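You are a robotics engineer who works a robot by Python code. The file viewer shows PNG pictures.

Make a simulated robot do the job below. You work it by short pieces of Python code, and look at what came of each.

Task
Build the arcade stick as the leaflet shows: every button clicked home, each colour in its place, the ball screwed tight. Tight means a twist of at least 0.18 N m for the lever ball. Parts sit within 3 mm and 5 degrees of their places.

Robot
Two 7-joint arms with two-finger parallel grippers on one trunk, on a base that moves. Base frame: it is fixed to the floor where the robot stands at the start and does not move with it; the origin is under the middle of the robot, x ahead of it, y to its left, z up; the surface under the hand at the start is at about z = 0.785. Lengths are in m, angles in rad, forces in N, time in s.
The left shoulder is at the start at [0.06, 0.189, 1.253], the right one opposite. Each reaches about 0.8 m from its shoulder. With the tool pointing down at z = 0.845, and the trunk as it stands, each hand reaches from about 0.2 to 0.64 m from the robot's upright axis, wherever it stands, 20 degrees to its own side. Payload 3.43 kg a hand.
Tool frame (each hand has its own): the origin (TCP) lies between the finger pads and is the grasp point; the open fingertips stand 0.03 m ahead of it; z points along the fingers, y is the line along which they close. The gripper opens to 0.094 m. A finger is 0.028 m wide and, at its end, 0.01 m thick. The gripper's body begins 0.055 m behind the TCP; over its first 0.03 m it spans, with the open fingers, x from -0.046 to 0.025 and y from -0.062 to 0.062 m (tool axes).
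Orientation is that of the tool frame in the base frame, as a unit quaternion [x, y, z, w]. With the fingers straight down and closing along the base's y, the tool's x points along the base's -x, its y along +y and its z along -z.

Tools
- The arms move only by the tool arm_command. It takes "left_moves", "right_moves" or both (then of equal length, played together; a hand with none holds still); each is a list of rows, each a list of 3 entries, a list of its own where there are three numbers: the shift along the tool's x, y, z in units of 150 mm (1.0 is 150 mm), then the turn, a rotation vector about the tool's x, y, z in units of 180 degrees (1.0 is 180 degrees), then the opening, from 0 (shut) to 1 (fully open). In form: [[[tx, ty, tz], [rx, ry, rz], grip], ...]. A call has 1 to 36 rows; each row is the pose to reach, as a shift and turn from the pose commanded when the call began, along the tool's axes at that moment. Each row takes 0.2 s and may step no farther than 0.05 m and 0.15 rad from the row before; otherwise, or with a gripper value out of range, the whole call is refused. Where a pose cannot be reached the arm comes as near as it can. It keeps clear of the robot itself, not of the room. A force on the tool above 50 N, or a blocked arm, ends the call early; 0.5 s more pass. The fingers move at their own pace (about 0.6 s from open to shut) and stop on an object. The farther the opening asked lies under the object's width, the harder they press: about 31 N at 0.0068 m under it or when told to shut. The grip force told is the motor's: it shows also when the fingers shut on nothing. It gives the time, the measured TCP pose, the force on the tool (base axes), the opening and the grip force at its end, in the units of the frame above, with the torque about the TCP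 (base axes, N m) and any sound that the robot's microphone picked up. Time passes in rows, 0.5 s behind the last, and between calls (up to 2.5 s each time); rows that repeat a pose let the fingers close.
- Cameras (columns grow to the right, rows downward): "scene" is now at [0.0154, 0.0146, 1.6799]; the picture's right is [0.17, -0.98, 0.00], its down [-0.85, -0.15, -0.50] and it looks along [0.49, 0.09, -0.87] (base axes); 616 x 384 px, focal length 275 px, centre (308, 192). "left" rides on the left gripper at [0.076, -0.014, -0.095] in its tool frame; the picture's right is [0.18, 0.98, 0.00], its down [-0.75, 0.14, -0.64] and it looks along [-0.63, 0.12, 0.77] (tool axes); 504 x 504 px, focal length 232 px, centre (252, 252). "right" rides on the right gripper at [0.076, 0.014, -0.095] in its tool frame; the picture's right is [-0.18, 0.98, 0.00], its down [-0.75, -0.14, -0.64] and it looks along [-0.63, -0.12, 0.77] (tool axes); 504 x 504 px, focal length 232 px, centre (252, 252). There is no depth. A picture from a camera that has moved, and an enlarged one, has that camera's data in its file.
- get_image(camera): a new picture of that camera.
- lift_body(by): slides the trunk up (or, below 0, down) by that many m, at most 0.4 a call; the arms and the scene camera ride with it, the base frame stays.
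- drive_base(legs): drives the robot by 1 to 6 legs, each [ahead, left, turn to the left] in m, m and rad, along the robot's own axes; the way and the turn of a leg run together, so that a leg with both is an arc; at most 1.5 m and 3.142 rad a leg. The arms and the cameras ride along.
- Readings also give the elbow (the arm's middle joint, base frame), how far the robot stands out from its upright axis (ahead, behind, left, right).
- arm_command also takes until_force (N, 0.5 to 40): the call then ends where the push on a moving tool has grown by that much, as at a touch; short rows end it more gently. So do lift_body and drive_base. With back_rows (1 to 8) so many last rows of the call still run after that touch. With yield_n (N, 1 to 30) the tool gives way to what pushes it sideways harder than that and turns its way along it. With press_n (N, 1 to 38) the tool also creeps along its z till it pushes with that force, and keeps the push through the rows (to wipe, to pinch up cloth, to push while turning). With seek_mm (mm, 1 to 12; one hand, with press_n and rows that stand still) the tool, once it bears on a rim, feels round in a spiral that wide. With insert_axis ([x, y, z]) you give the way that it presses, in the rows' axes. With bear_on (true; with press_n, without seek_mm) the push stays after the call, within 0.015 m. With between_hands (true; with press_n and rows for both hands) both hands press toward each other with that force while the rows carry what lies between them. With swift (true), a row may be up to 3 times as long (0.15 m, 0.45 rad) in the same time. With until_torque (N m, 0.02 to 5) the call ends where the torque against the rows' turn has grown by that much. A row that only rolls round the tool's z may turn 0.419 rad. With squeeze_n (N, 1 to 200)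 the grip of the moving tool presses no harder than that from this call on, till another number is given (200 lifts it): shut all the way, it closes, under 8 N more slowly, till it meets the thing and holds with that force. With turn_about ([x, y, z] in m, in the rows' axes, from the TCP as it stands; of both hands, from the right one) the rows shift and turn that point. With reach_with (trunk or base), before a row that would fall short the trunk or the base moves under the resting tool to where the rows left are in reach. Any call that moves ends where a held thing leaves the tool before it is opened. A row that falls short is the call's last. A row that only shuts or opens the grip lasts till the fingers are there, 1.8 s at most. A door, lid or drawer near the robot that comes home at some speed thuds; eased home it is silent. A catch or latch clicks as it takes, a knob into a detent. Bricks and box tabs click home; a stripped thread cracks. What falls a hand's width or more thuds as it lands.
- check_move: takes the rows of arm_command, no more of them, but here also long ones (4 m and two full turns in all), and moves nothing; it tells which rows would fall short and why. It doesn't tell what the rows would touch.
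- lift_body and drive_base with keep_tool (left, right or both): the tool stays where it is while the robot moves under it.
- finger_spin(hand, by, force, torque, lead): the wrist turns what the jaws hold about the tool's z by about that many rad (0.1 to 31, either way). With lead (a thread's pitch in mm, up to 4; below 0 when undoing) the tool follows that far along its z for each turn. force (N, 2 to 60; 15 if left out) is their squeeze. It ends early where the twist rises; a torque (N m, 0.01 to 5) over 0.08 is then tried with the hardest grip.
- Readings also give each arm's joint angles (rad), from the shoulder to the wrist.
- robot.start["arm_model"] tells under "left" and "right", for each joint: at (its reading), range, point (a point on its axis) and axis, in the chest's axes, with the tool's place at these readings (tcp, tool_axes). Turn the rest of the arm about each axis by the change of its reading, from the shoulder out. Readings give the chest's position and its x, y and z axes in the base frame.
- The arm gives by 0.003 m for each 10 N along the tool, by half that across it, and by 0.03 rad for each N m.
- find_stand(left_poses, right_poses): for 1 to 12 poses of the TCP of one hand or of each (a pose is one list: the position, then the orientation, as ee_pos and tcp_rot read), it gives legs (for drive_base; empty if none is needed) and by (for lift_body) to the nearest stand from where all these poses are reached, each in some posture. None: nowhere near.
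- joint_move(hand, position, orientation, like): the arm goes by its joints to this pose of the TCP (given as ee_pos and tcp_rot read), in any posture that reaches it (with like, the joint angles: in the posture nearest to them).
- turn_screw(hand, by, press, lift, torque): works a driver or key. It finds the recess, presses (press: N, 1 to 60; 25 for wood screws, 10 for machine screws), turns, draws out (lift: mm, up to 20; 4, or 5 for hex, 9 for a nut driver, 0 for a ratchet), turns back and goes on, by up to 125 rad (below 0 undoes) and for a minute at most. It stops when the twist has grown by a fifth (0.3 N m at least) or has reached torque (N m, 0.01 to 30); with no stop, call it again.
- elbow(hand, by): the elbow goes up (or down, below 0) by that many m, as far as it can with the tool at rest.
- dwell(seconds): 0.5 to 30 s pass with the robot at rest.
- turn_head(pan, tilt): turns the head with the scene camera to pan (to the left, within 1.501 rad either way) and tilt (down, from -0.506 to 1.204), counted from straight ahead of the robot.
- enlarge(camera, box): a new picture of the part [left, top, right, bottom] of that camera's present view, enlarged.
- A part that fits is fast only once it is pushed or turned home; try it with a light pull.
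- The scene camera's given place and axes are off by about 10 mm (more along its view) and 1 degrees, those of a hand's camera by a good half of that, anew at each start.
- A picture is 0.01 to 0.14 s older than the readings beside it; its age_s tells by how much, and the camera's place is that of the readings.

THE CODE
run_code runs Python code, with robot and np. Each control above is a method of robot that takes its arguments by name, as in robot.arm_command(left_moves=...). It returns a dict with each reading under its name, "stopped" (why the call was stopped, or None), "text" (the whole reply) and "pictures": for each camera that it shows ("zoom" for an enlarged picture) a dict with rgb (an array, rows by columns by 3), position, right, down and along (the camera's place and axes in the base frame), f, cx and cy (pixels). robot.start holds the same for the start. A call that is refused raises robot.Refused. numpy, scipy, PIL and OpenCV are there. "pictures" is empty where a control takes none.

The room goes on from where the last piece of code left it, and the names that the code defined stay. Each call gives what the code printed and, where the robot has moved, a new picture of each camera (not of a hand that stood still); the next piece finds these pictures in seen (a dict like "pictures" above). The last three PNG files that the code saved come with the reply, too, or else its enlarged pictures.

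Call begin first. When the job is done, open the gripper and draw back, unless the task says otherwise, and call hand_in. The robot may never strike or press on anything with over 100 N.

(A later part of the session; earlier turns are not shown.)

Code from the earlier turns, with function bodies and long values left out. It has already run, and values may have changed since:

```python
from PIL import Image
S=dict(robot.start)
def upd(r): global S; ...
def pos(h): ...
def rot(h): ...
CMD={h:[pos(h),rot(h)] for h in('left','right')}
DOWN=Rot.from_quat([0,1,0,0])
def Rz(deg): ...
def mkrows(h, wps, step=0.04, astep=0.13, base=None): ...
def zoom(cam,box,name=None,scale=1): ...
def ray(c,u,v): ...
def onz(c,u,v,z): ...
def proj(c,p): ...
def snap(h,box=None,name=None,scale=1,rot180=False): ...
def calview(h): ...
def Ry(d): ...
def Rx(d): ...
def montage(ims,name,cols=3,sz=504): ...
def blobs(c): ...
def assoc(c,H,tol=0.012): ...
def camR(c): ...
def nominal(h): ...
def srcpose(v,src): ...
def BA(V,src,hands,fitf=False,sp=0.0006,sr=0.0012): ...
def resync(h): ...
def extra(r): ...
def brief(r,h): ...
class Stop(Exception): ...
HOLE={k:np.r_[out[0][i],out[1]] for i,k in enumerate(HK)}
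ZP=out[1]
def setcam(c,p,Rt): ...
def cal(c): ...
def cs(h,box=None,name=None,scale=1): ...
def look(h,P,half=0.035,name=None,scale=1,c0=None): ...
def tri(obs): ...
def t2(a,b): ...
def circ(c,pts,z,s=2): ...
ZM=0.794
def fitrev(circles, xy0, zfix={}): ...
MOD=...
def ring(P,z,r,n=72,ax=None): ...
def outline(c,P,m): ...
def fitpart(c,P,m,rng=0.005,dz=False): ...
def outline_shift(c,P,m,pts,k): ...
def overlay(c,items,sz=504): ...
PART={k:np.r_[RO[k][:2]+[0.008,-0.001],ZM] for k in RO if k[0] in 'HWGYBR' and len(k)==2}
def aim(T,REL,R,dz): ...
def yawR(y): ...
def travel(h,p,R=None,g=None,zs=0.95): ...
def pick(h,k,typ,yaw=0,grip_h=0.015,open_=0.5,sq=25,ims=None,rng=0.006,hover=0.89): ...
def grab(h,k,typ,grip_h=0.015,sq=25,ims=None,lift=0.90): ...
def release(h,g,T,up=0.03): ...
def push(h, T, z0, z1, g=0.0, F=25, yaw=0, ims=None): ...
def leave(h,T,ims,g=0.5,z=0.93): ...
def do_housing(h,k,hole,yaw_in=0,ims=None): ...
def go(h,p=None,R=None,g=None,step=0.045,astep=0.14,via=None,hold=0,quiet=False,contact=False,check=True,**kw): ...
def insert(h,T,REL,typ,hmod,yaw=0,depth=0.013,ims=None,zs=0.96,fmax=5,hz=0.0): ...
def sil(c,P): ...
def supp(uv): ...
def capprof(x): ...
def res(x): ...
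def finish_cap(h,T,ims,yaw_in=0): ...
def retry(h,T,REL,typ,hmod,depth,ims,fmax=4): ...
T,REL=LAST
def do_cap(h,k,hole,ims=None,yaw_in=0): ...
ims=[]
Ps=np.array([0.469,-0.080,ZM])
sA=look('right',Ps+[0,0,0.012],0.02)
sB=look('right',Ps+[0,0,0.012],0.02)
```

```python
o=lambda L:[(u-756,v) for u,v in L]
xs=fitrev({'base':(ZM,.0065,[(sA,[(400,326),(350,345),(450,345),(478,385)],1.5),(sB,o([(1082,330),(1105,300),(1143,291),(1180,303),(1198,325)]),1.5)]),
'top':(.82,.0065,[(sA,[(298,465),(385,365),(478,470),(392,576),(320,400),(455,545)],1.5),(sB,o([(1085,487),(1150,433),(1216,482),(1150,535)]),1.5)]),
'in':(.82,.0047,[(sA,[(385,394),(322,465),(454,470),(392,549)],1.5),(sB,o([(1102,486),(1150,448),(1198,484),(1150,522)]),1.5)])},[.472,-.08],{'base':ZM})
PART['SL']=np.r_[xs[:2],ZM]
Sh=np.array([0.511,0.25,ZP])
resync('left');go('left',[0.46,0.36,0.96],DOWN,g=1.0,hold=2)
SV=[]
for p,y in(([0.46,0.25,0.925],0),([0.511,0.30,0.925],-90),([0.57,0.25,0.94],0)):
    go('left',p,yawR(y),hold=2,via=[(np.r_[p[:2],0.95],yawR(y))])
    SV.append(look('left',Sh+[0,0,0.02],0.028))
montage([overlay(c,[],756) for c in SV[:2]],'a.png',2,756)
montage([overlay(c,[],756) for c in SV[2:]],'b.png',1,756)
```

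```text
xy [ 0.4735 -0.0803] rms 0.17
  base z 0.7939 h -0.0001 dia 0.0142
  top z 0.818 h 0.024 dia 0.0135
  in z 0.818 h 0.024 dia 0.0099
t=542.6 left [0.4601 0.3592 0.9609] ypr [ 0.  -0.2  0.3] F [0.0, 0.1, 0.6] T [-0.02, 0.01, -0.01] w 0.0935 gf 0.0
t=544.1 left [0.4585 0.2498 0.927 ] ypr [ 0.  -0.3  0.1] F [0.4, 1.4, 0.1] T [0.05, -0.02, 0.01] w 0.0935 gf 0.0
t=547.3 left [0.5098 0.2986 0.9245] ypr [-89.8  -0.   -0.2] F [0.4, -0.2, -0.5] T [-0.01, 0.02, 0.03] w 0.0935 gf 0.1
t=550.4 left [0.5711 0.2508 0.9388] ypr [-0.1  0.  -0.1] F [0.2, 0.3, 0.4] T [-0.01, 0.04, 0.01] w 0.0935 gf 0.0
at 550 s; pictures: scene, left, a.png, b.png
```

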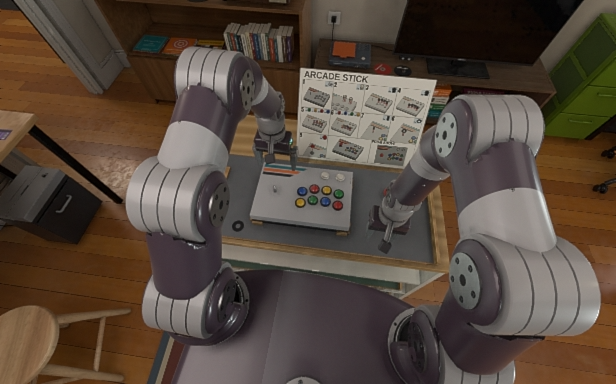

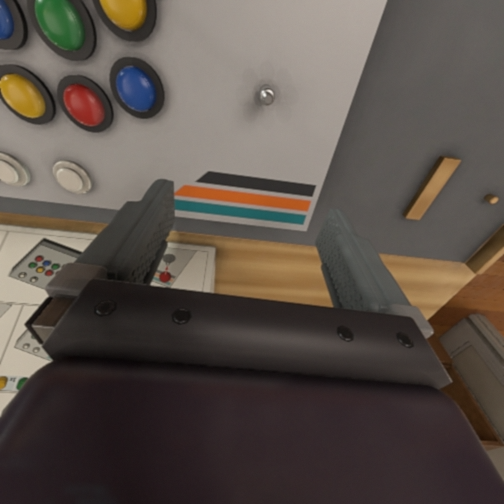

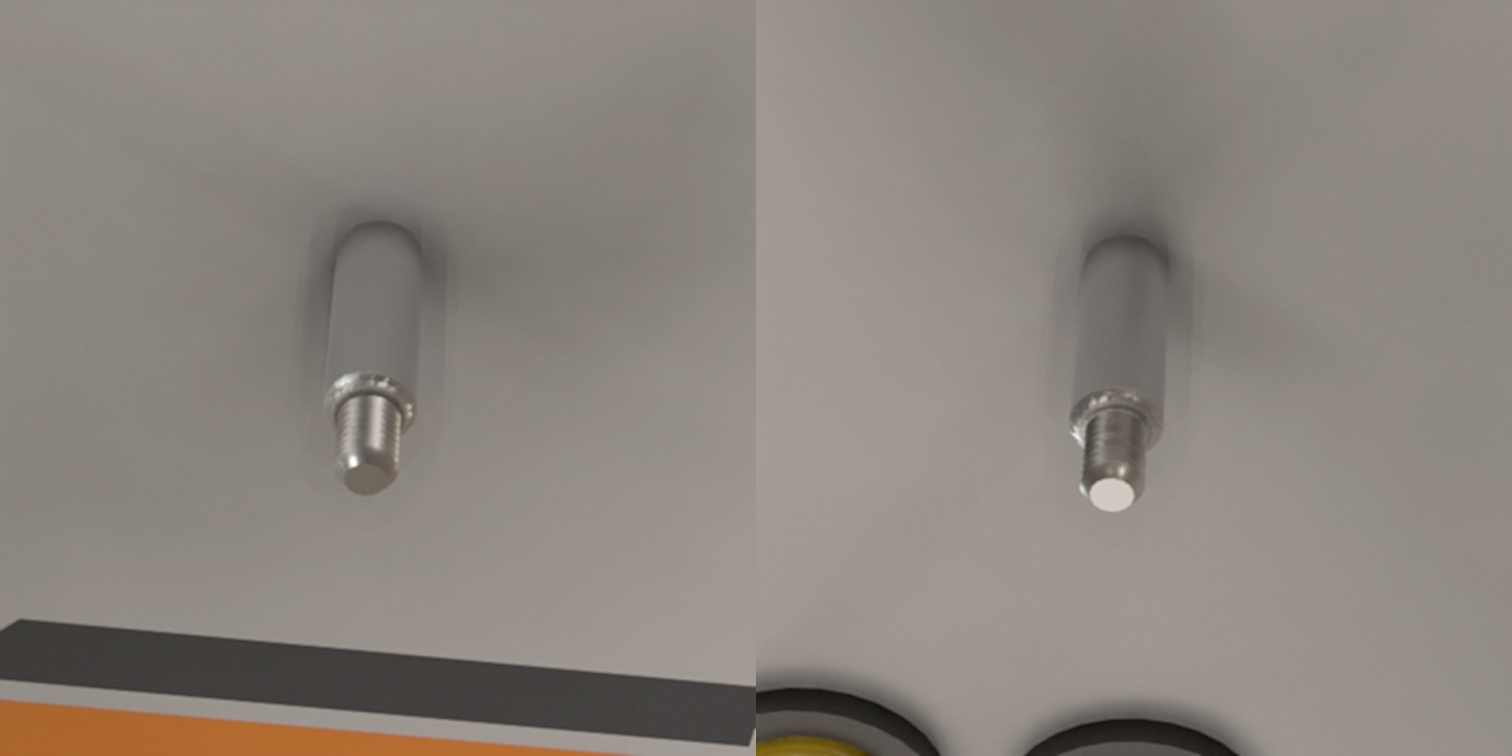

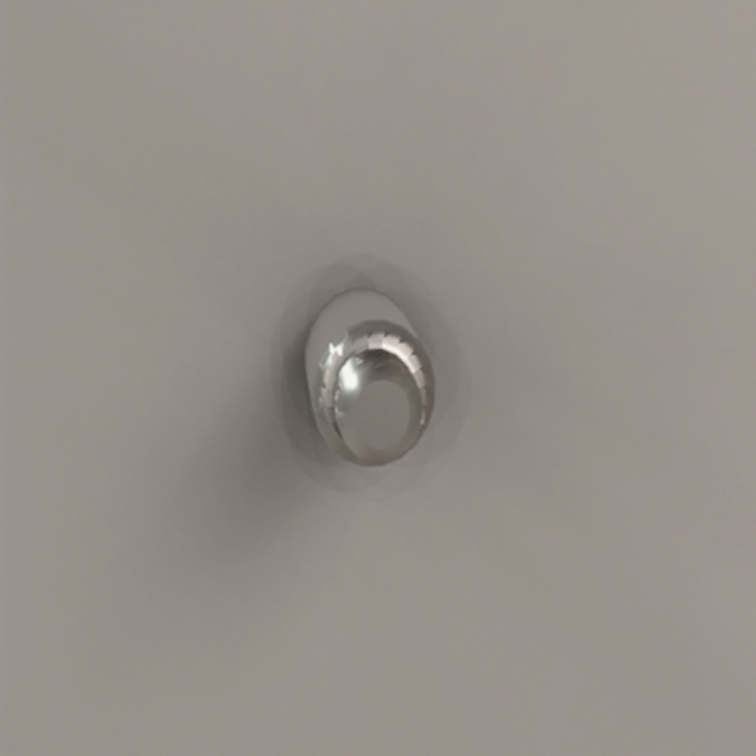

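```python
tip=tri([(SV[0],366/1.5,479/1.5),(SV[1],(1112-756)/1.5,495/1.5),(SV[2],385/1.5,413/1.5)]);print('tip',np.round(tip,4),tip[2]-ZP)
xs=fitrev({'base':(ZP,.0045,[(SV[0],[(336,255),(350,231),(380,220),(408,230),(422,255)],1.5),(SV[1],o([(1083,270),(1097,245),(1126,234),(1155,245),(1168,268)]),1.5),(SV[2],[(306,350),(325,305),(360,289),(395,303)],1.5)]),
'shoulder':(.87,.0045,[(SV[0],[(325,408),(340,380),(372,373),(402,383),(417,412)],1.5),(SV[1],o([(1070,425),(1085,397),(1117,388),(1148,400),(1163,428)]),1.5),(SV[2],[(316,390),(375,320),(435,390),(372,466)],1.5)]),
'tipc':(.88,.002,[(SV[0],[(344,479),(366,464),(388,479),(366,495)],1.5),(SV[1],o([(1090,495),(1112,478),(1134,495),(1112,512)]),1.5),(SV[2],[(385,380),(359,413),(411,413),(385,446)],1.5)])},[.511,.25],{'base':ZP})
print(xs[4]-ZP,xs[6]-ZP)
print('thread dia',np.linalg.norm(onz(SV[0],336/1.5,440/1.5,0.876)-onz(SV[0],402/1.5,444/1.5,0.876)))
SH=np.r_[xs[:2],ZP]
```

```text
tip [0.5104 0.2492 0.8812] 0.03553162513785657
xy [0.5103 0.2491] rms 0.58
  base z 0.8457 h 0.0517 dia 0.008
  shoulder z 0.8713 h 0.0773 dia 0.0089
  tipc z 0.8812 h 0.0872 dia 0.004
0.02567245093366366 0.035554430867605125
thread dia 0.0061291374056154846
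at 550 s; pictures: none, as the robot has not moved
```

```python
travel('left',[0.44,0.45,0.97],DOWN)
MOD['SL']=dict(parts=[[(0,0.0068),(0.024,0.0068)]],top=[(0.024,0.005)])
MOD['Sh']=dict(parts=[[(0,0.0044),(0.0255,0.0044)],[(0.0255,0.003),(0.034,0.003),(0.0355,0.002)]],top=[(0.0355,0.002)])
ims=[]
resync('right');go('right',[0.45,-0.08,0.90],DOWN,hold=2)
try:
    P1,s=pick('right','SL','SL',yaw=0,open_=0.35,ims=ims,rng=0.004,hover=0.885)
    REL=grab('right','SL','SL',grip_h=0.011,ims=ims,sq=15)
    T=SH+[0,0,0.0355]
    travel('right',aim(T,REL,DOWN,0.02),DOWN,zs=0.96)
    c=look('right',SH+[0,0,0.04],0.035)
    Ph,s=fitpart(c,SH,MOD['Sh'],0.002);Pp,s2=fitpart(c,c['P']+c['R'].apply(REL),MOD['SL'],0.0015)
    print('shaft dev',Ph-SH,s,'rel',c['R'].inv().apply(Pp-c['P']),s2,'part-shaft',Pp-Ph)
    ims.append(overlay(c,[(Ph,MOD['Sh']),(Pp,MOD['SL'])],756))
finally: montage(ims,'a.png',3)
```

```text
t=553.4 right [ 0.4489 -0.0801  0.9009] ypr [-0.1 -0.2  0.1] F [0.8, -0.3, 0.6] T [-0.01, 0.0, 0.01] w 0.0561 gf 0.1
SL seen [ 0.4746 -0.0802  0.794 ] moved [0.0011 0.0001 0.    ] score 0.7
before grip rel [ 0.001  -0.0009  0.0446] 0.69
t=559.0 right [ 0.4742 -0.0795  0.8366] ypr [-0.2  0.1  0. ] F [0.3, -1.3, -0.3] T [0.02, 0.01, 0.01] w 0.0127 gf 13.5
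gripped rel [ 0.0002 -0.0007  0.0446] 0.46
w 0.0127
shaft dev [-0.0006 -0.0007  0.    ] 0.627085700992428 rel [ 0.00022031 -0.00069759  0.04459628] 0.4991071771081385 part-shaft [-0.00022342  0.00086811  0.05800337]
at 563 s; pictures: scene, right, left, a.png
```

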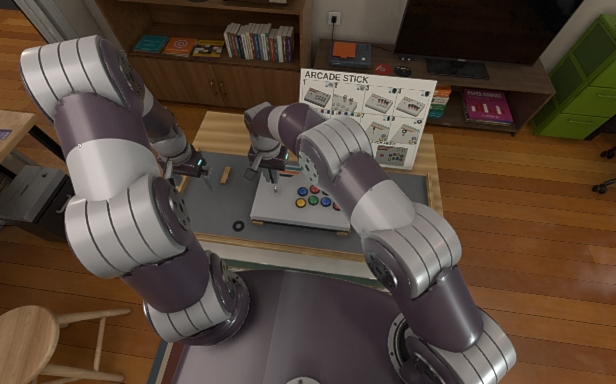

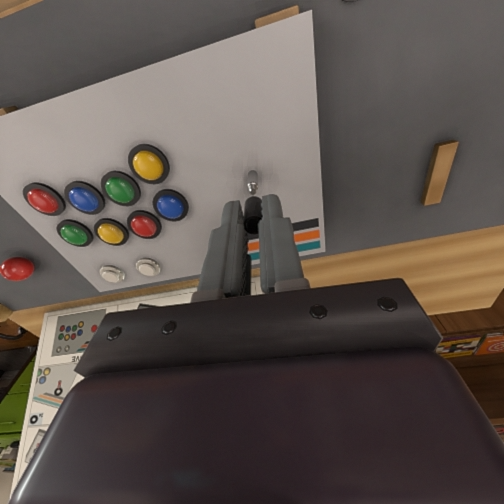

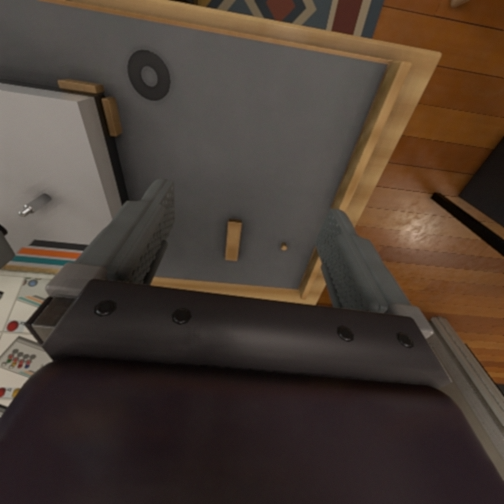

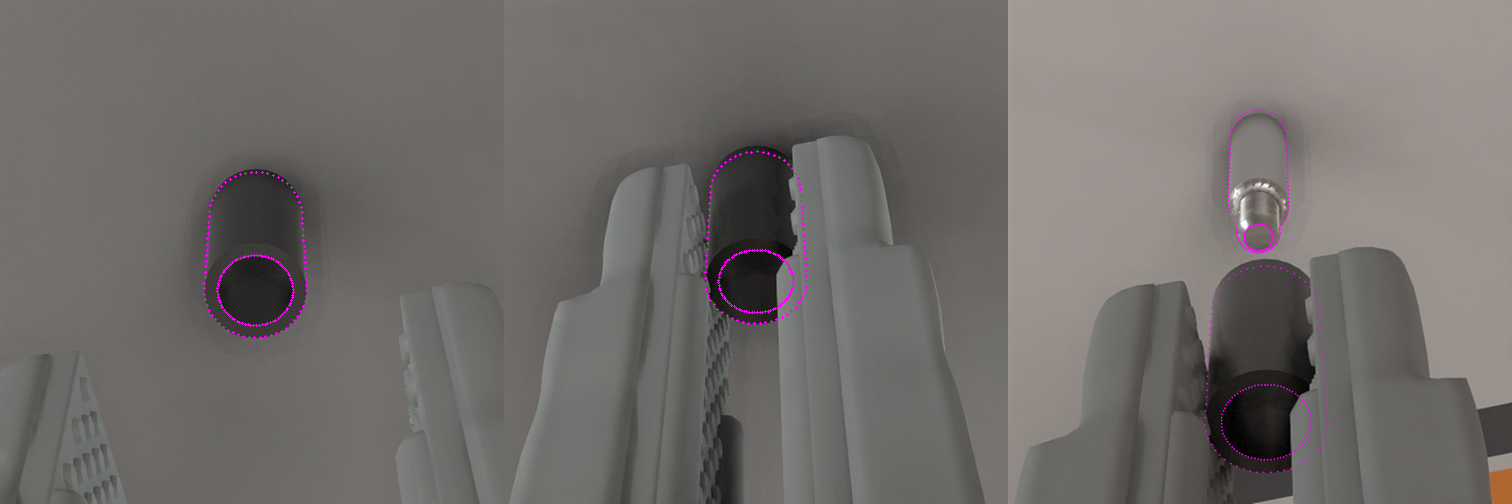

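```python
go('left',[0.50,0.41,0.93],yawR(-30),hold=2)
go('right',CMD['right'][0]+[0,-0.0005,-0.017],hold=2,step=0.01)
c=look('right',SH+[0,0,0.035],0.025);c2=look('left',SH+[0,0,0.03],0.03)
Pp=c['P']+c['R'].apply(REL);print(Pp-SH)
montage([overlay(c,[(SH,MOD['Sh']),(Pp,MOD['SL'])],756),overlay(c2,[(SH,MOD['Sh']),(Pp,MOD['SL'])],756)],'a.png',2,756)
```

```text
t=564.4 left [0.5013 0.4119 0.9272] ypr [-30.1   0.2   0.1] F [0.2, 0.1, 0.6] T [0.0, -0.04, 0.01] w 0.0935 gf 0.1
t=565.3 right [0.5099 0.2499 0.9312] ypr [ 0.  -0.1  0.1] F [0.0, 0.3, 0.3] T [-0.01, 0.0, 0.01] w 0.0127 gf 14.0
[-0.00073341  0.00037282  0.04134747]
at 565 s; pictures: scene, right, left, a.png
```

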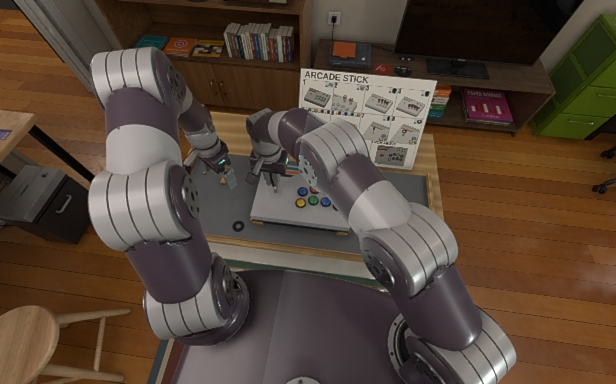

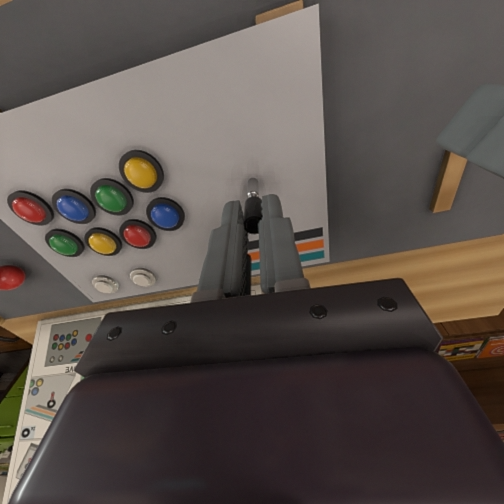

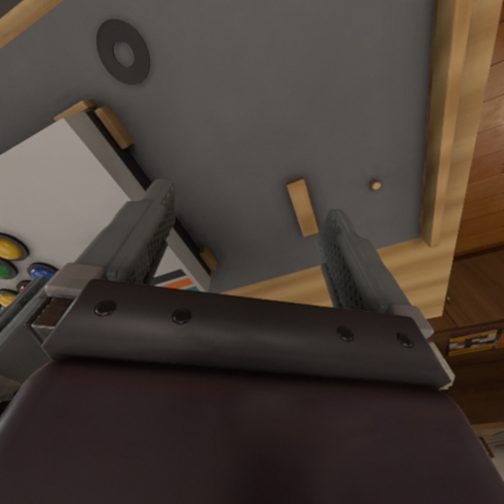

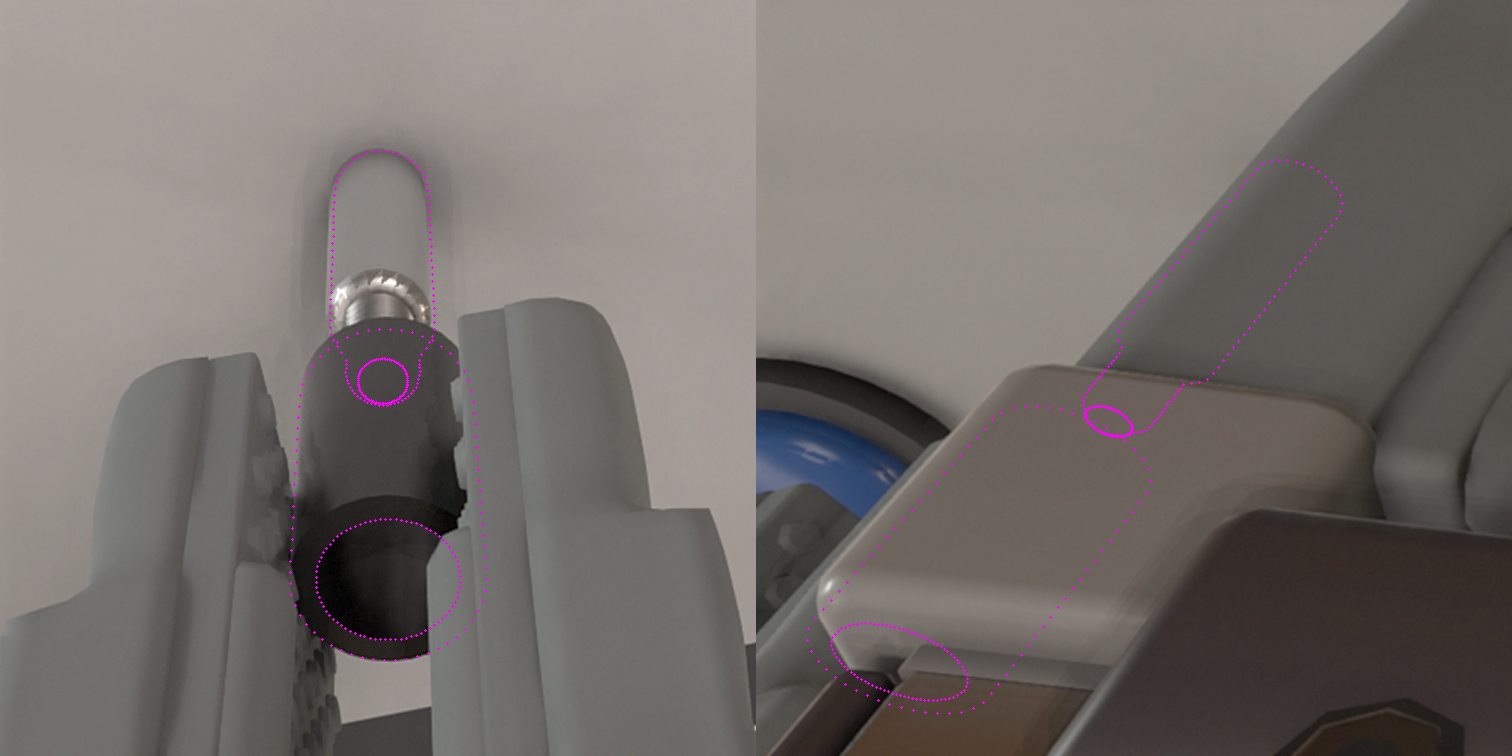

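```python
go('left',[0.56,0.42,0.96],yawR(0),g=0.0,hold=3)
c=look('right',SH+[0,0,0.035],0.025);c2=look('left',SH+[0,0,0.03],0.03)
Pp=c['P']+c['R'].apply(REL);print(Pp-SH)
montage([overlay(c,[(SH,MOD['Sh']),(Pp,MOD['SL'])],756),overlay(c2,[(SH,MOD['Sh']),(Pp,MOD['SL'])],756)],'a.png',2,756)
```

```text
t=567.5 left [0.5582 0.4207 0.9633] ypr [ 0.1 -0.1 -0.1] F [-0.1, -0.6, -0.2] T [0.01, 0.0, -0.01] w 0.034 gf 0.1
[-0.00081786  0.00044244  0.04148187]
at 568 s; pictures: scene, left, a.png
```

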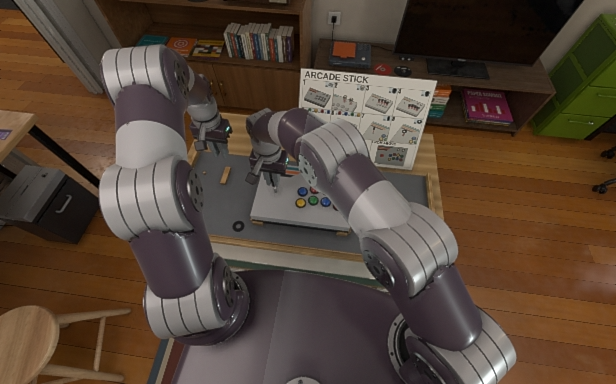

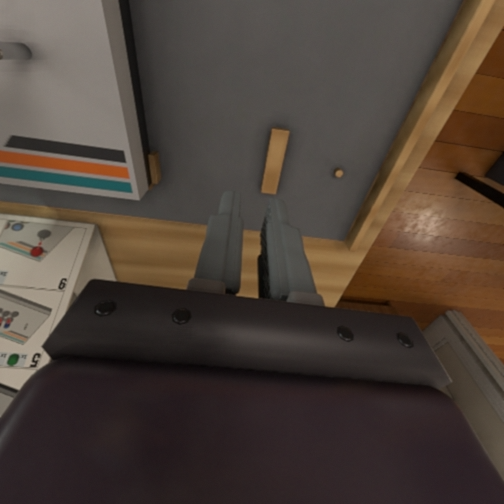

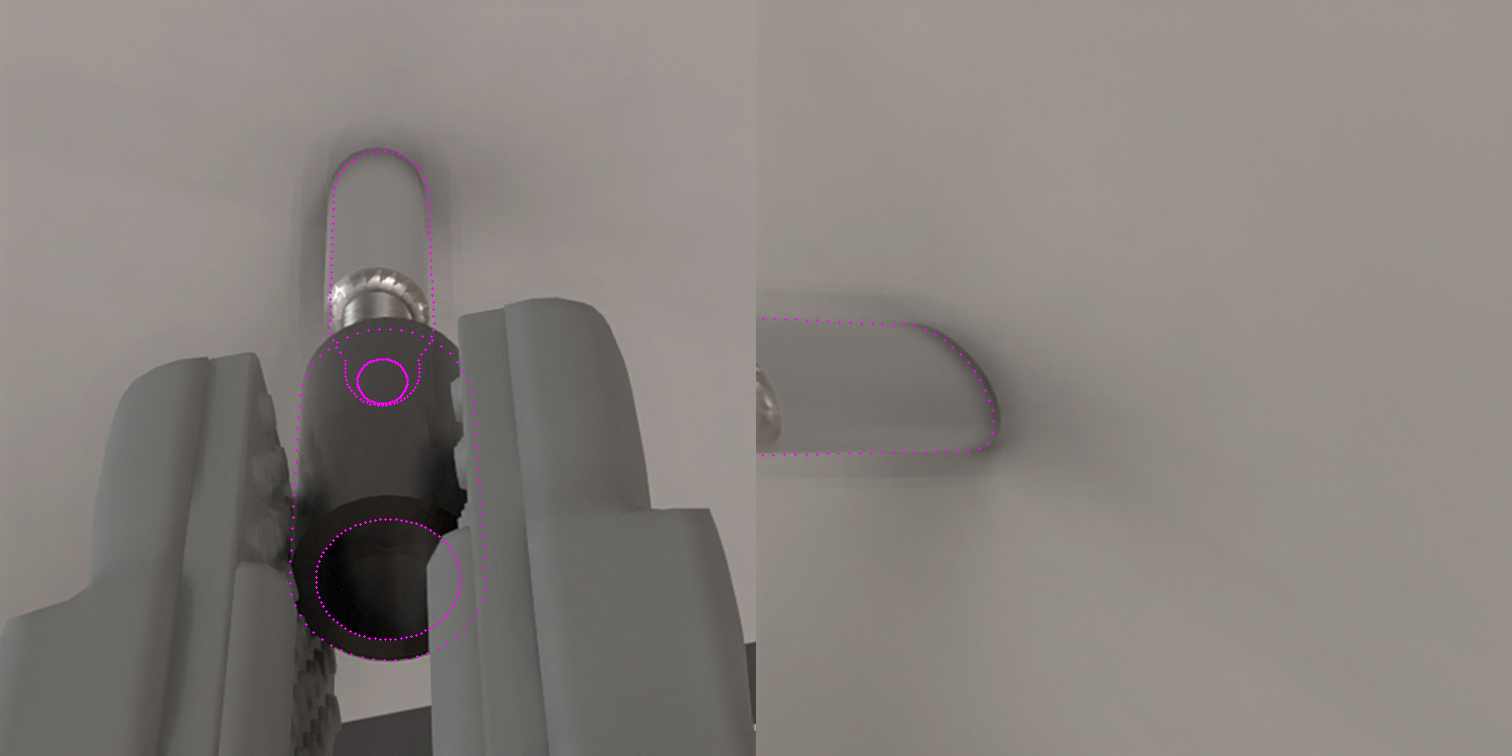

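```python
def pred(h,p,R,X):
    c={'h':h,'f':231.6,'cx':252,'cy':252};setcam(c,np.array(p),R);return np.round(proj(c,X))
for y in(-20,-30,-40,-50):
    print(y,pred('left',[0.57,0.40,0.96],yawR(y),np.array([SH,SH+[0,0,0.06]])))
go('left',[0.57,0.40,0.96],yawR(-30),g=0.0,hold=2)
c=look('right',SH+[0,0,0.035],0.025);c2=look('left',SH+[0,0,0.03],0.04)
Pp=c['P']+c['R'].apply(REL);print(Pp-SH)
montage([overlay(c2,[(SH,MOD['Sh']),(Pp,MOD['SL'])],1008)],'a.png',1,1008)
```

```text
-20 [[ 56. 124.]
 [ -7. 146.]]
-30 [[ 69. 159.]
 [ 17. 189.]]
-40 [[ 86. 189.]
 [ 43. 223.]]
-50 [[104. 214.]
 [ 69. 251.]]
t=570.4 left [0.5714 0.4004 0.9597] ypr [-29.9   0.1  -0.1] F [0.1, 0.2, 0.4] T [-0.02, 0.04, -0.02] w 0.0002 gf 19.6
[-0.00084579  0.00049283  0.04144124]
at 570 s; pictures: scene, left, a.png
```

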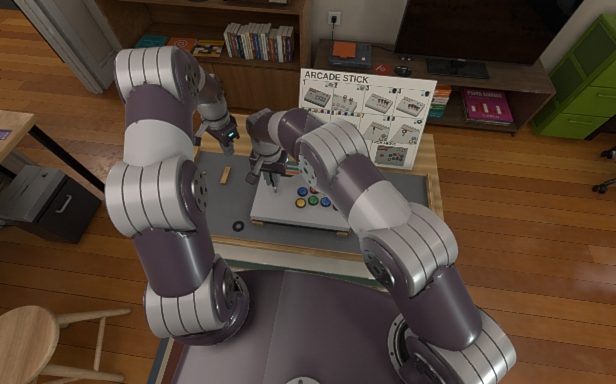

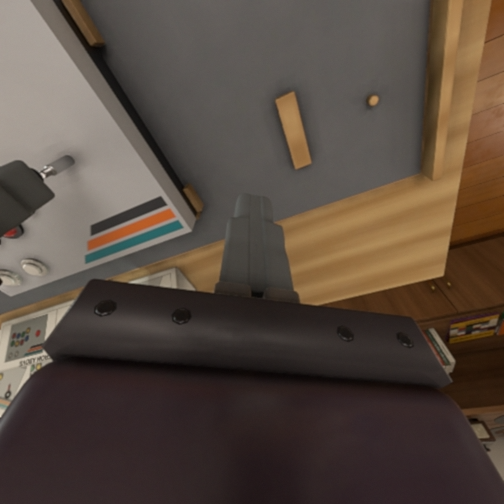

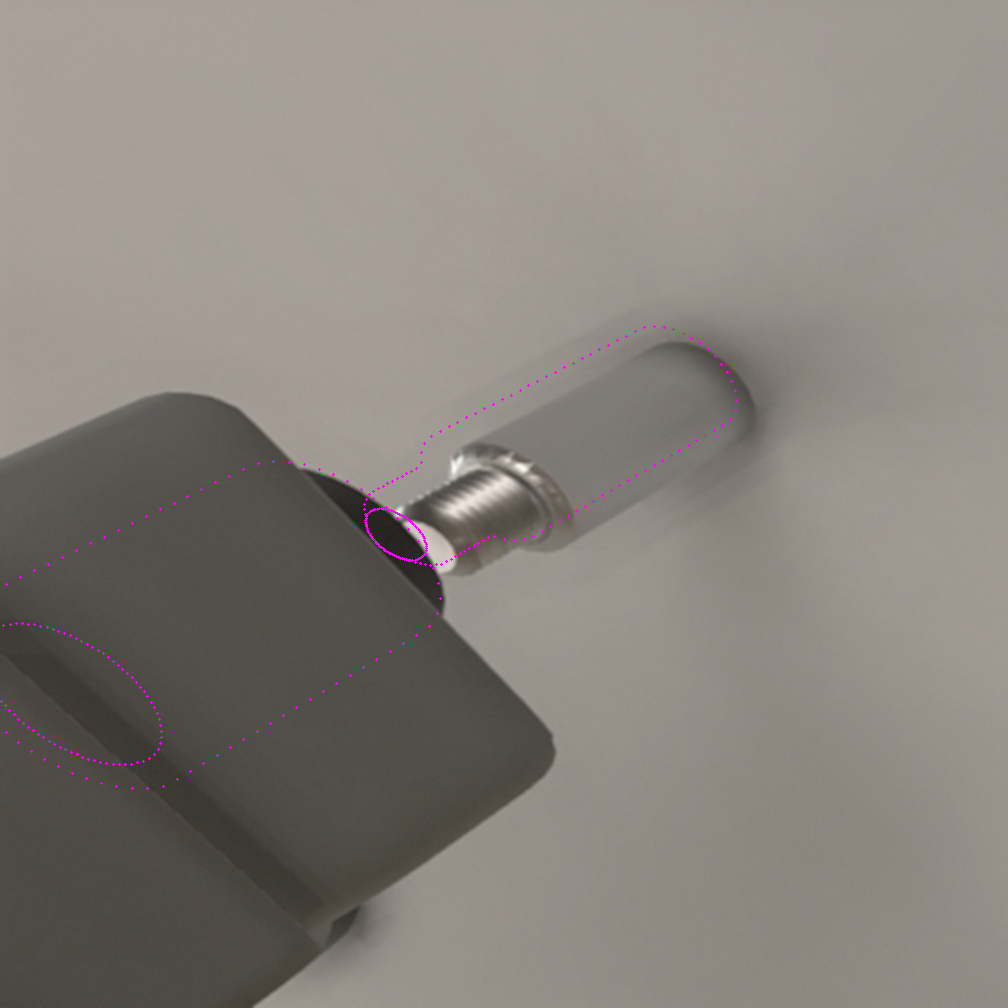

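```python
REL=REL+[0.0011,0,-0.0005]
go('right',CMD['right'][0]+[0.0019,-0.0005,-0.002],hold=1,contact=True)
r=go('right',CMD['right'][0]+[0,0,-0.036],step=0.0015,until_force=4,contact=True)
c=look('right',SH+[0,0,0.025],0.025);c2=look('left',SH+[0,0,0.02],0.04)
Pp=c['P']+c['R'].apply(REL);print(Pp-SH)
montage([overlay(c,[],756),overlay(c2,[],756)],'a.png',2,756)
```

```text
t=571.0 right [0.5124 0.2493 0.93  ] ypr [0.  0.  0.1] F [-0.2, -0.2, -0.3] T [-0.05, -0.03, 0.0] w 0.0127 gf 13.6
t=576.1 right [0.5144 0.2486 0.8916] ypr [0.  0.  0.1] F [0.1, 0.4, 1.1] T [0.05, -0.02, -0.01] w 0.0127 gf 13.2
[ 0.00234624 -0.00086798  0.00245506]
at 576 s; pictures: scene, right, a.png
```

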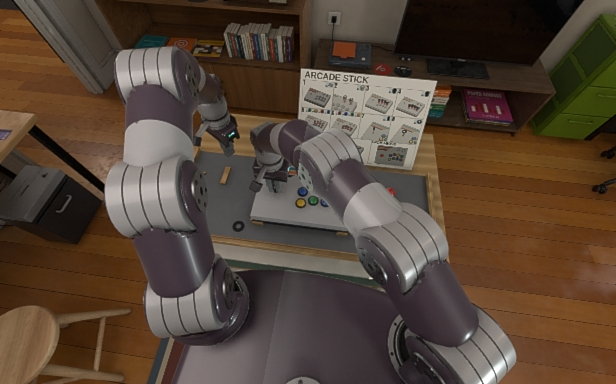

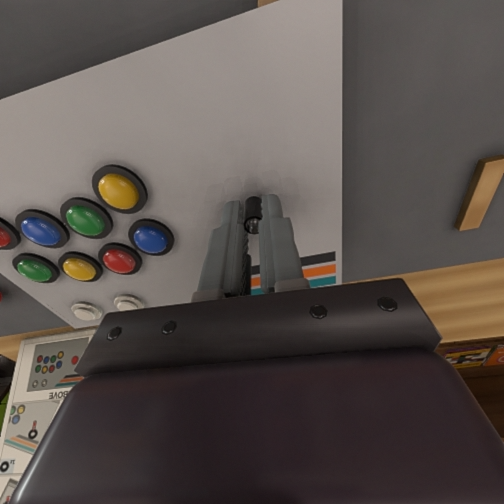

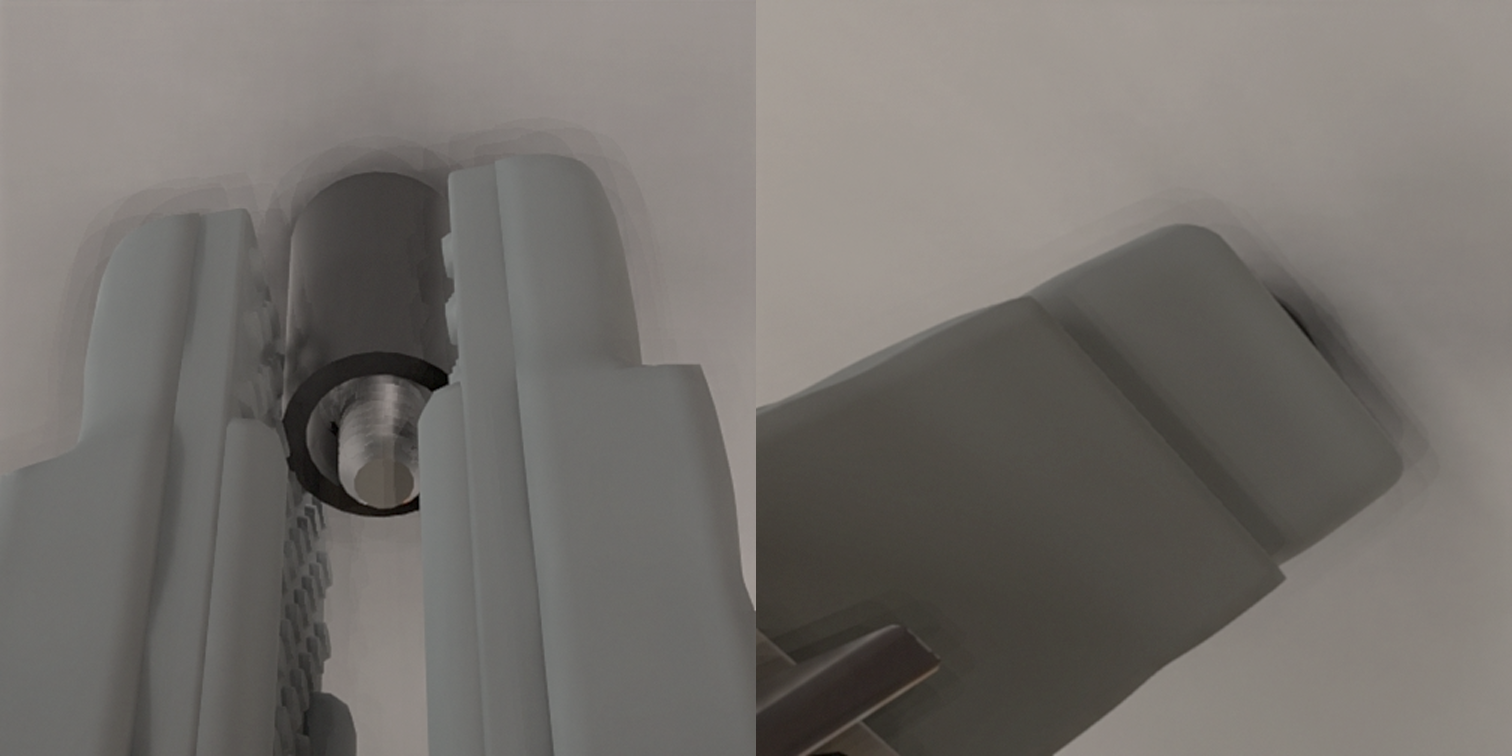

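```python
r=go('right',CMD['right'][0]+[-0.0007,0,-0.008],step=0.001,until_force=6,contact=True)
c=cs('right');print(c['P']+c['R'].apply(REL)-SH)
release('right',0.35,SH,up=0.05)
c=look('right',SH+[0,0,0.02],0.025);c2=look('left',SH+[0,0,0.02],0.04)
montage([overlay(c,[(SH,MOD['SL'])],756),overlay(c2,[(SH,MOD['SL'])],756)],'a.png',2,756)
travel('right',[0.47,-0.12,0.97],DOWN)
Pw=np.array([0.393,0.343,ZM])
resync('left')
travel('left',[Pw[0]+0.05,Pw[1]+0.02,0.89],DOWN,0.7)
wA=look('left',Pw,0.03)
go('left',[Pw[0],Pw[1]+0.07,0.87],yawR(-90),hold=2)
wB=look('left',Pw,0.03)
montage([overlay(wA,[],756),overlay(wB,[],756)],'b.png',2,756)
```

```text
t=578.3 right [0.5125 0.2482 0.8896] ypr [0.  0.  0.1] F [-0.9, 0.8, 2.0] T [0.03, 0.04, 0.03] w 0.0127 gf 13.6
  >> stopped in row 8 (right hand): the force on the tool changed by as much as was asked; the commanded pose now lies on the row's line, as far along as the tool got
[ 0.00174869 -0.00156284  0.00015076]
t=588.1 left [0.3941 0.4138 0.8692] ypr [-90.2   0.1  -0.2] F [-0.1, 0.5, 0.4] T [-0.01, 0.0, -0.05] w 0.0656 gf 0.0
at 588 s; pictures: scene, right, left, a.png, b.png
```

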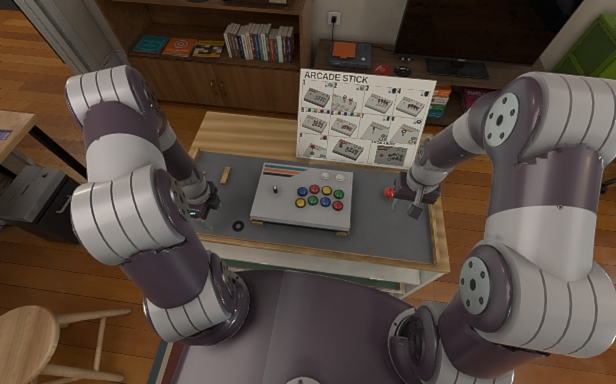

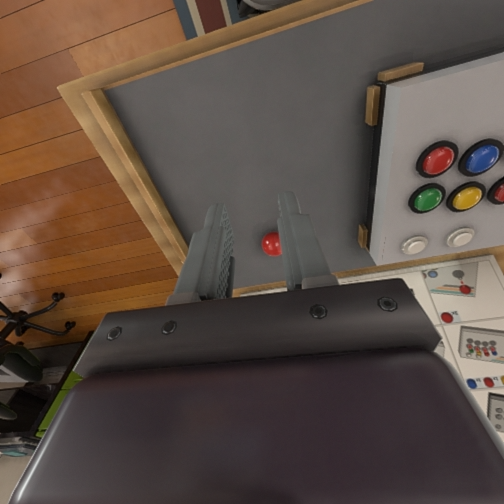

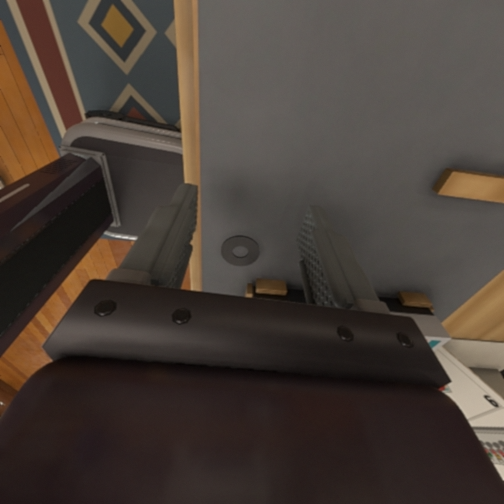

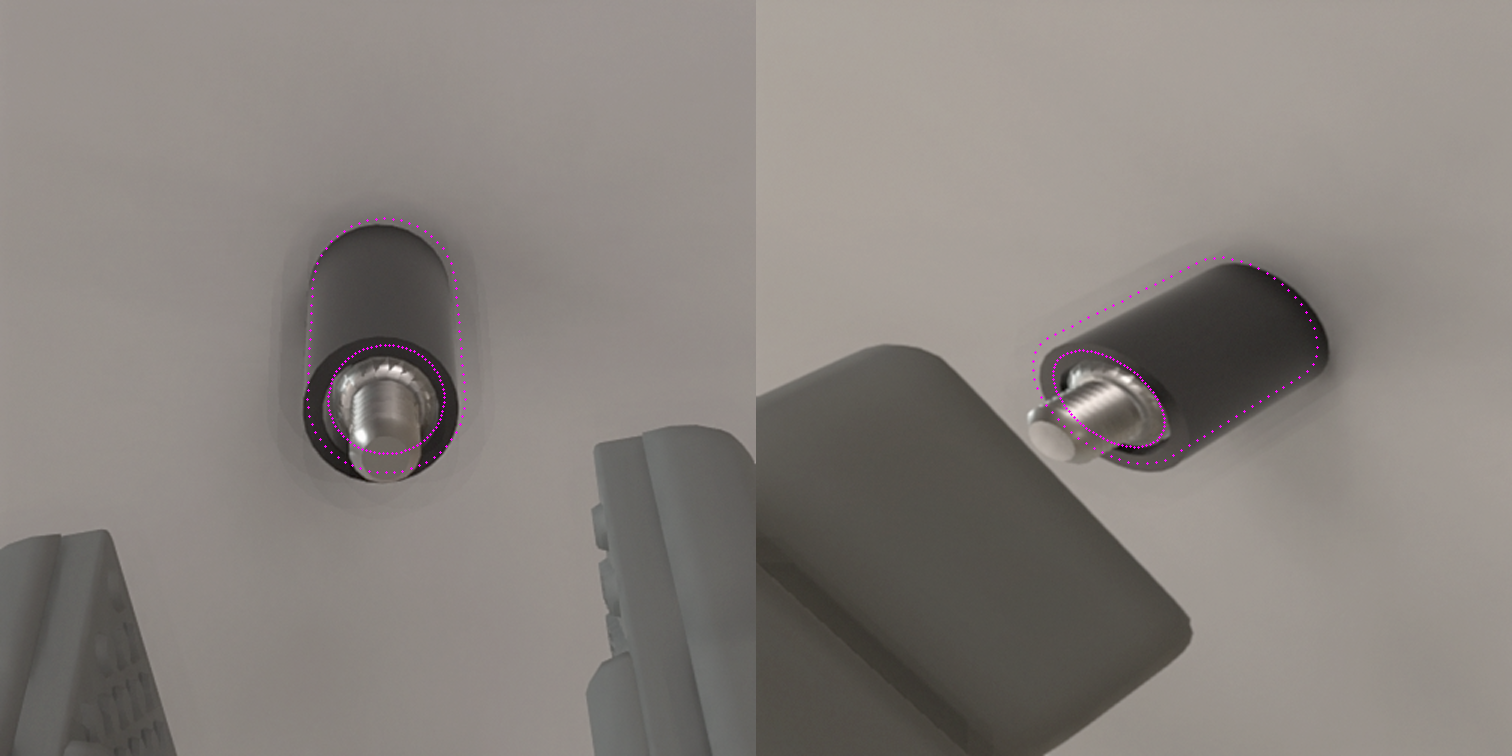

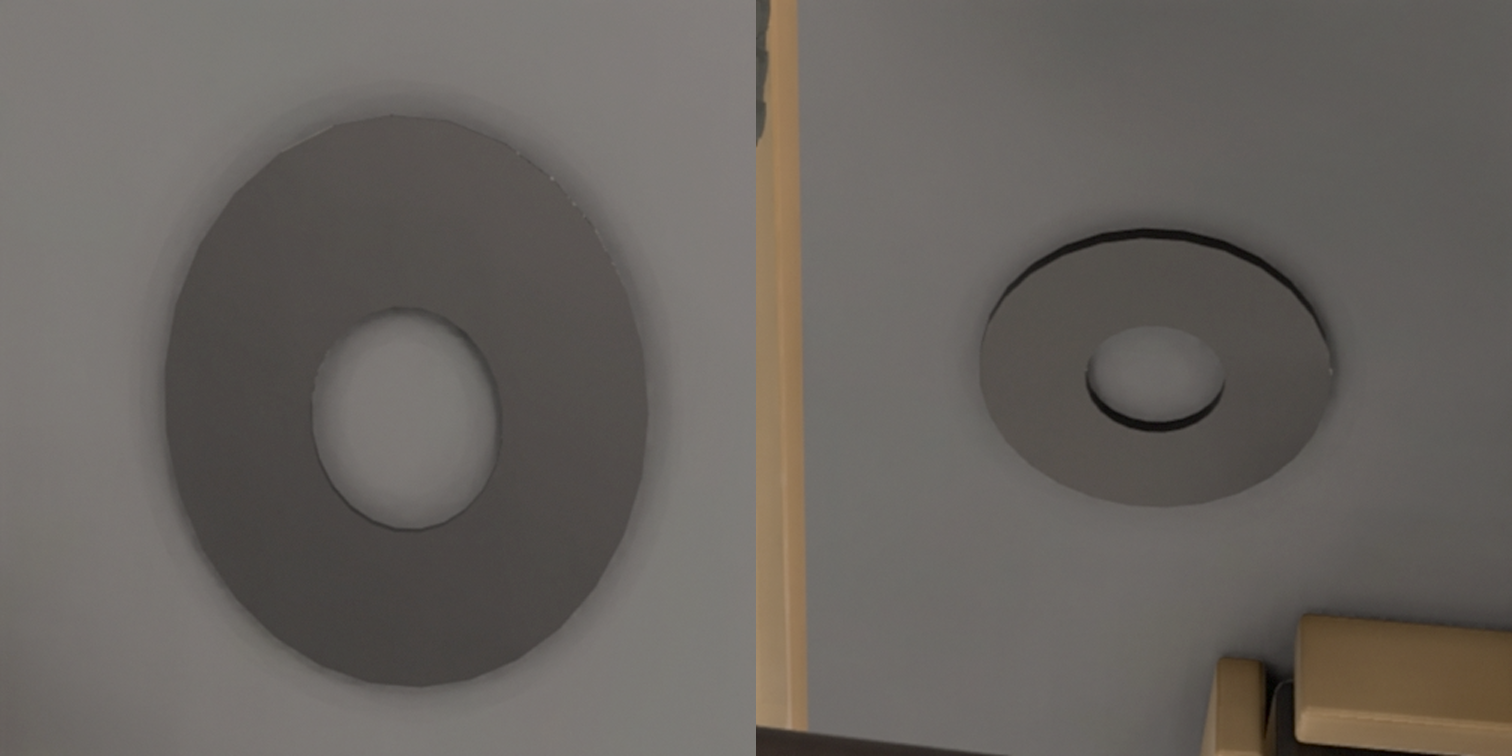

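```python
xs=fitrev({'out':(ZM+.0015,.019,[(wA,[(166,400),(400,115),(647,410),(420,687),(235,195),(585,590)],1.5),(wB,o([(979,370),(1150,238),(1331,368),(1160,506)]),1.5)]),
'in':(ZM+.0015,.0075,[(wA,[(312,410),(405,307),(502,420),(415,531)],1.5),(wB,o([(1086,378),(1155,326),(1225,376),(1158,432)]),1.5)])},[.395,.343],{'out':ZM+.0015})
MOD['Wa']=dict(parts=[[(0,0.019),(0.0015,0.019)]],top=[(0.0015,0.0075)])
PART['Wa']=np.r_[xs[:2],ZM];P=PART['Wa'];R=yawR(-45)
go('left',[P[0],P[1]+0.02,0.885],R,g=0.53,hold=1)
go('left',[P[0],P[1],0.85],R,hold=2)
c=look('left',P,0.04);P1,s=fitpart(c,P,MOD['Wa'],0.003);print(P1-P,s);P=(P+P1)/2
go('left',[P[0],P[1],0.832],R,hold=2,step=0.01)
r=go('left',[P[0],P[1],0.818],R,step=0.001,until_force=3,contact=True)
c=look('left',P,0.04);P1,s=fitpart(c,P,MOD['Wa'],0.003);print('rel',c['R'].inv().apply(P1-c['P']),s)
Image.fromarray(overlay(c,[(P1,MOD['Wa'])],1008)).save('a.png')
```

```text
xy [0.3949 0.3452] rms 0.13
  out z 0.7955 h 0.0015 dia 0.0375
  in z 0.7956 h 0.0016 dia 0.0149
t=589.9 left [0.3951 0.367  0.8867] ypr [-44.8   0.1   0.3] F [0.1, 0.4, 0.2] T [-0.01, 0.02, 0.02] w 0.0498 gf 0.2
t=591.0 left [0.3954 0.3476 0.852 ] ypr [-44.8  -0.    0.1] F [0.1, -0.1, 0.6] T [-0.02, -0.01, 0.0] w 0.0498 gf 0.0
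[-0.0001  0.0004  0.    ] 0.8166906342164765
t=592.0 left [0.3959 0.3456 0.8322] ypr [-44.8  -0.    0.1] F [0.0, -0.3, -0.4] T [0.03, -0.03, 0.0] w 0.0498 gf 0.0
t=594.5 left [0.394  0.3455 0.8239] ypr [-44.8   0.1   0. ] F [0.1, 0.8, 1.1] T [-0.02, 0.04, -0.02] w 0.0498 gf 0.0
  >> stopped in row 10 (left hand): the force on the tool changed by as much as was asked; the commanded pose now lies on the row's line, as far along as the tool got
rel [2.58709518e-04 9.81620519e-05 3.03455078e-02] 0.7689310598146519
at 595 s; pictures: scene, left, a.png
```

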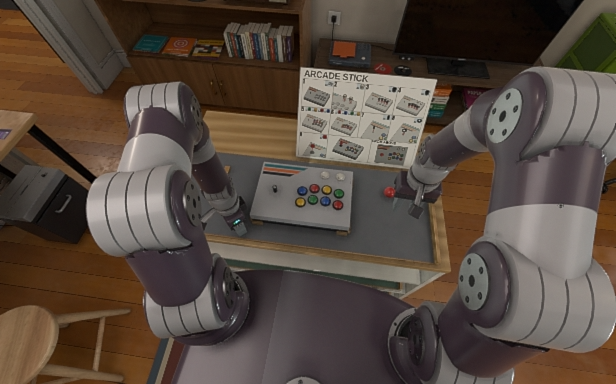

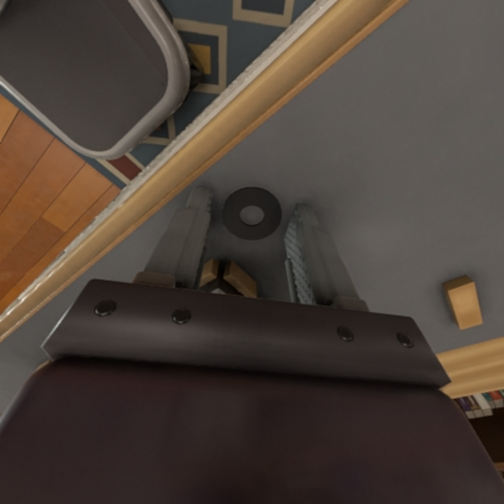

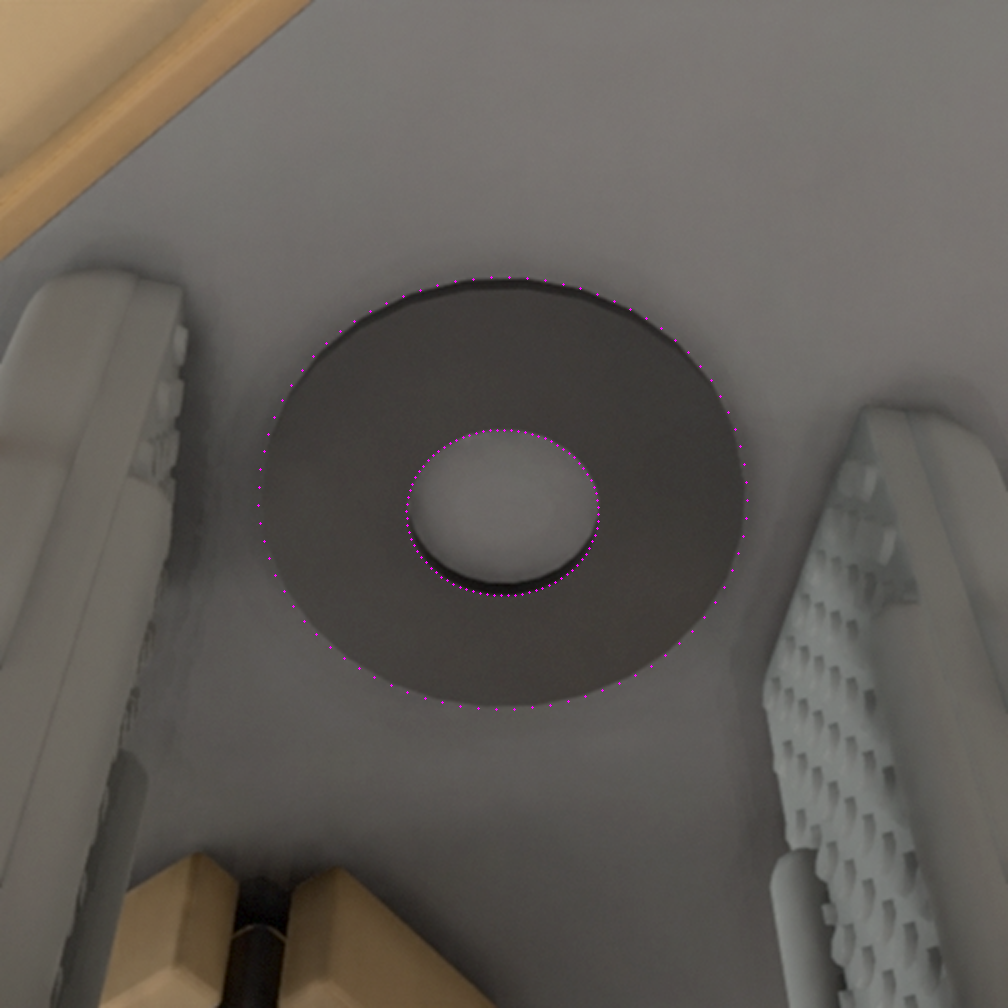

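```python
r=go('left',CMD['left'][0]+[0,0,-0.0005],hold=2,contact=True)
r=go('left',g=0.0,hold=5,squeeze_n=10,contact=True)
c=look('left',P,0.04);P1,s=fitpart(c,P,MOD['Wa'],0.003);REL=c['R'].inv().apply(P1-c['P']);print('rel',REL,s)
im=overlay(c,[(P1,MOD['Wa'])],756)
r=go('left',CMD['left'][0]+[0,0,0.012],step=0.003,hold=1)
Pp=CMD['left'][0]+CMD['left'][1].apply(REL)
c=look('left',Pp,0.04);P1,s=fitpart(c,c['P']+c['R'].apply(REL),MOD['Wa'],0.002);print('rel',c['R'].inv().apply(P1-c['P']),s)
montage([im,overlay(c,[(P1,MOD['Wa'])],756)],'a.png',2,756)
```

```text
t=595.2 left [0.3945 0.3457 0.8239] ypr [-44.8   0.1   0. ] F [-0.3, -0.8, 0.9] T [0.02, 0.05, 0.04] w 0.0501 gf 0.2
t=597.6 left [0.3942 0.3454 0.8257] ypr [-44.9   0.1  -0.1] F [-0.6, -0.5, 0.6] T [0.02, -0.04, 0.0] w 0.0359 gf 8.3
rel [-0.00113943 -0.00023318  0.03166324] 0.6798219251628947
t=598.7 left [0.3945 0.3461 0.836 ] ypr [-44.9   0.1   0. ] F [1.3, -0.2, -0.8] T [-0.01, 0.0, -0.04] w 0.0359 gf 9.0
rel [-1.21018142e-03 -2.10617396e-05  3.16626609e-02] 0.5162177613001547
at 599 s; pictures: scene, left, a.png
```

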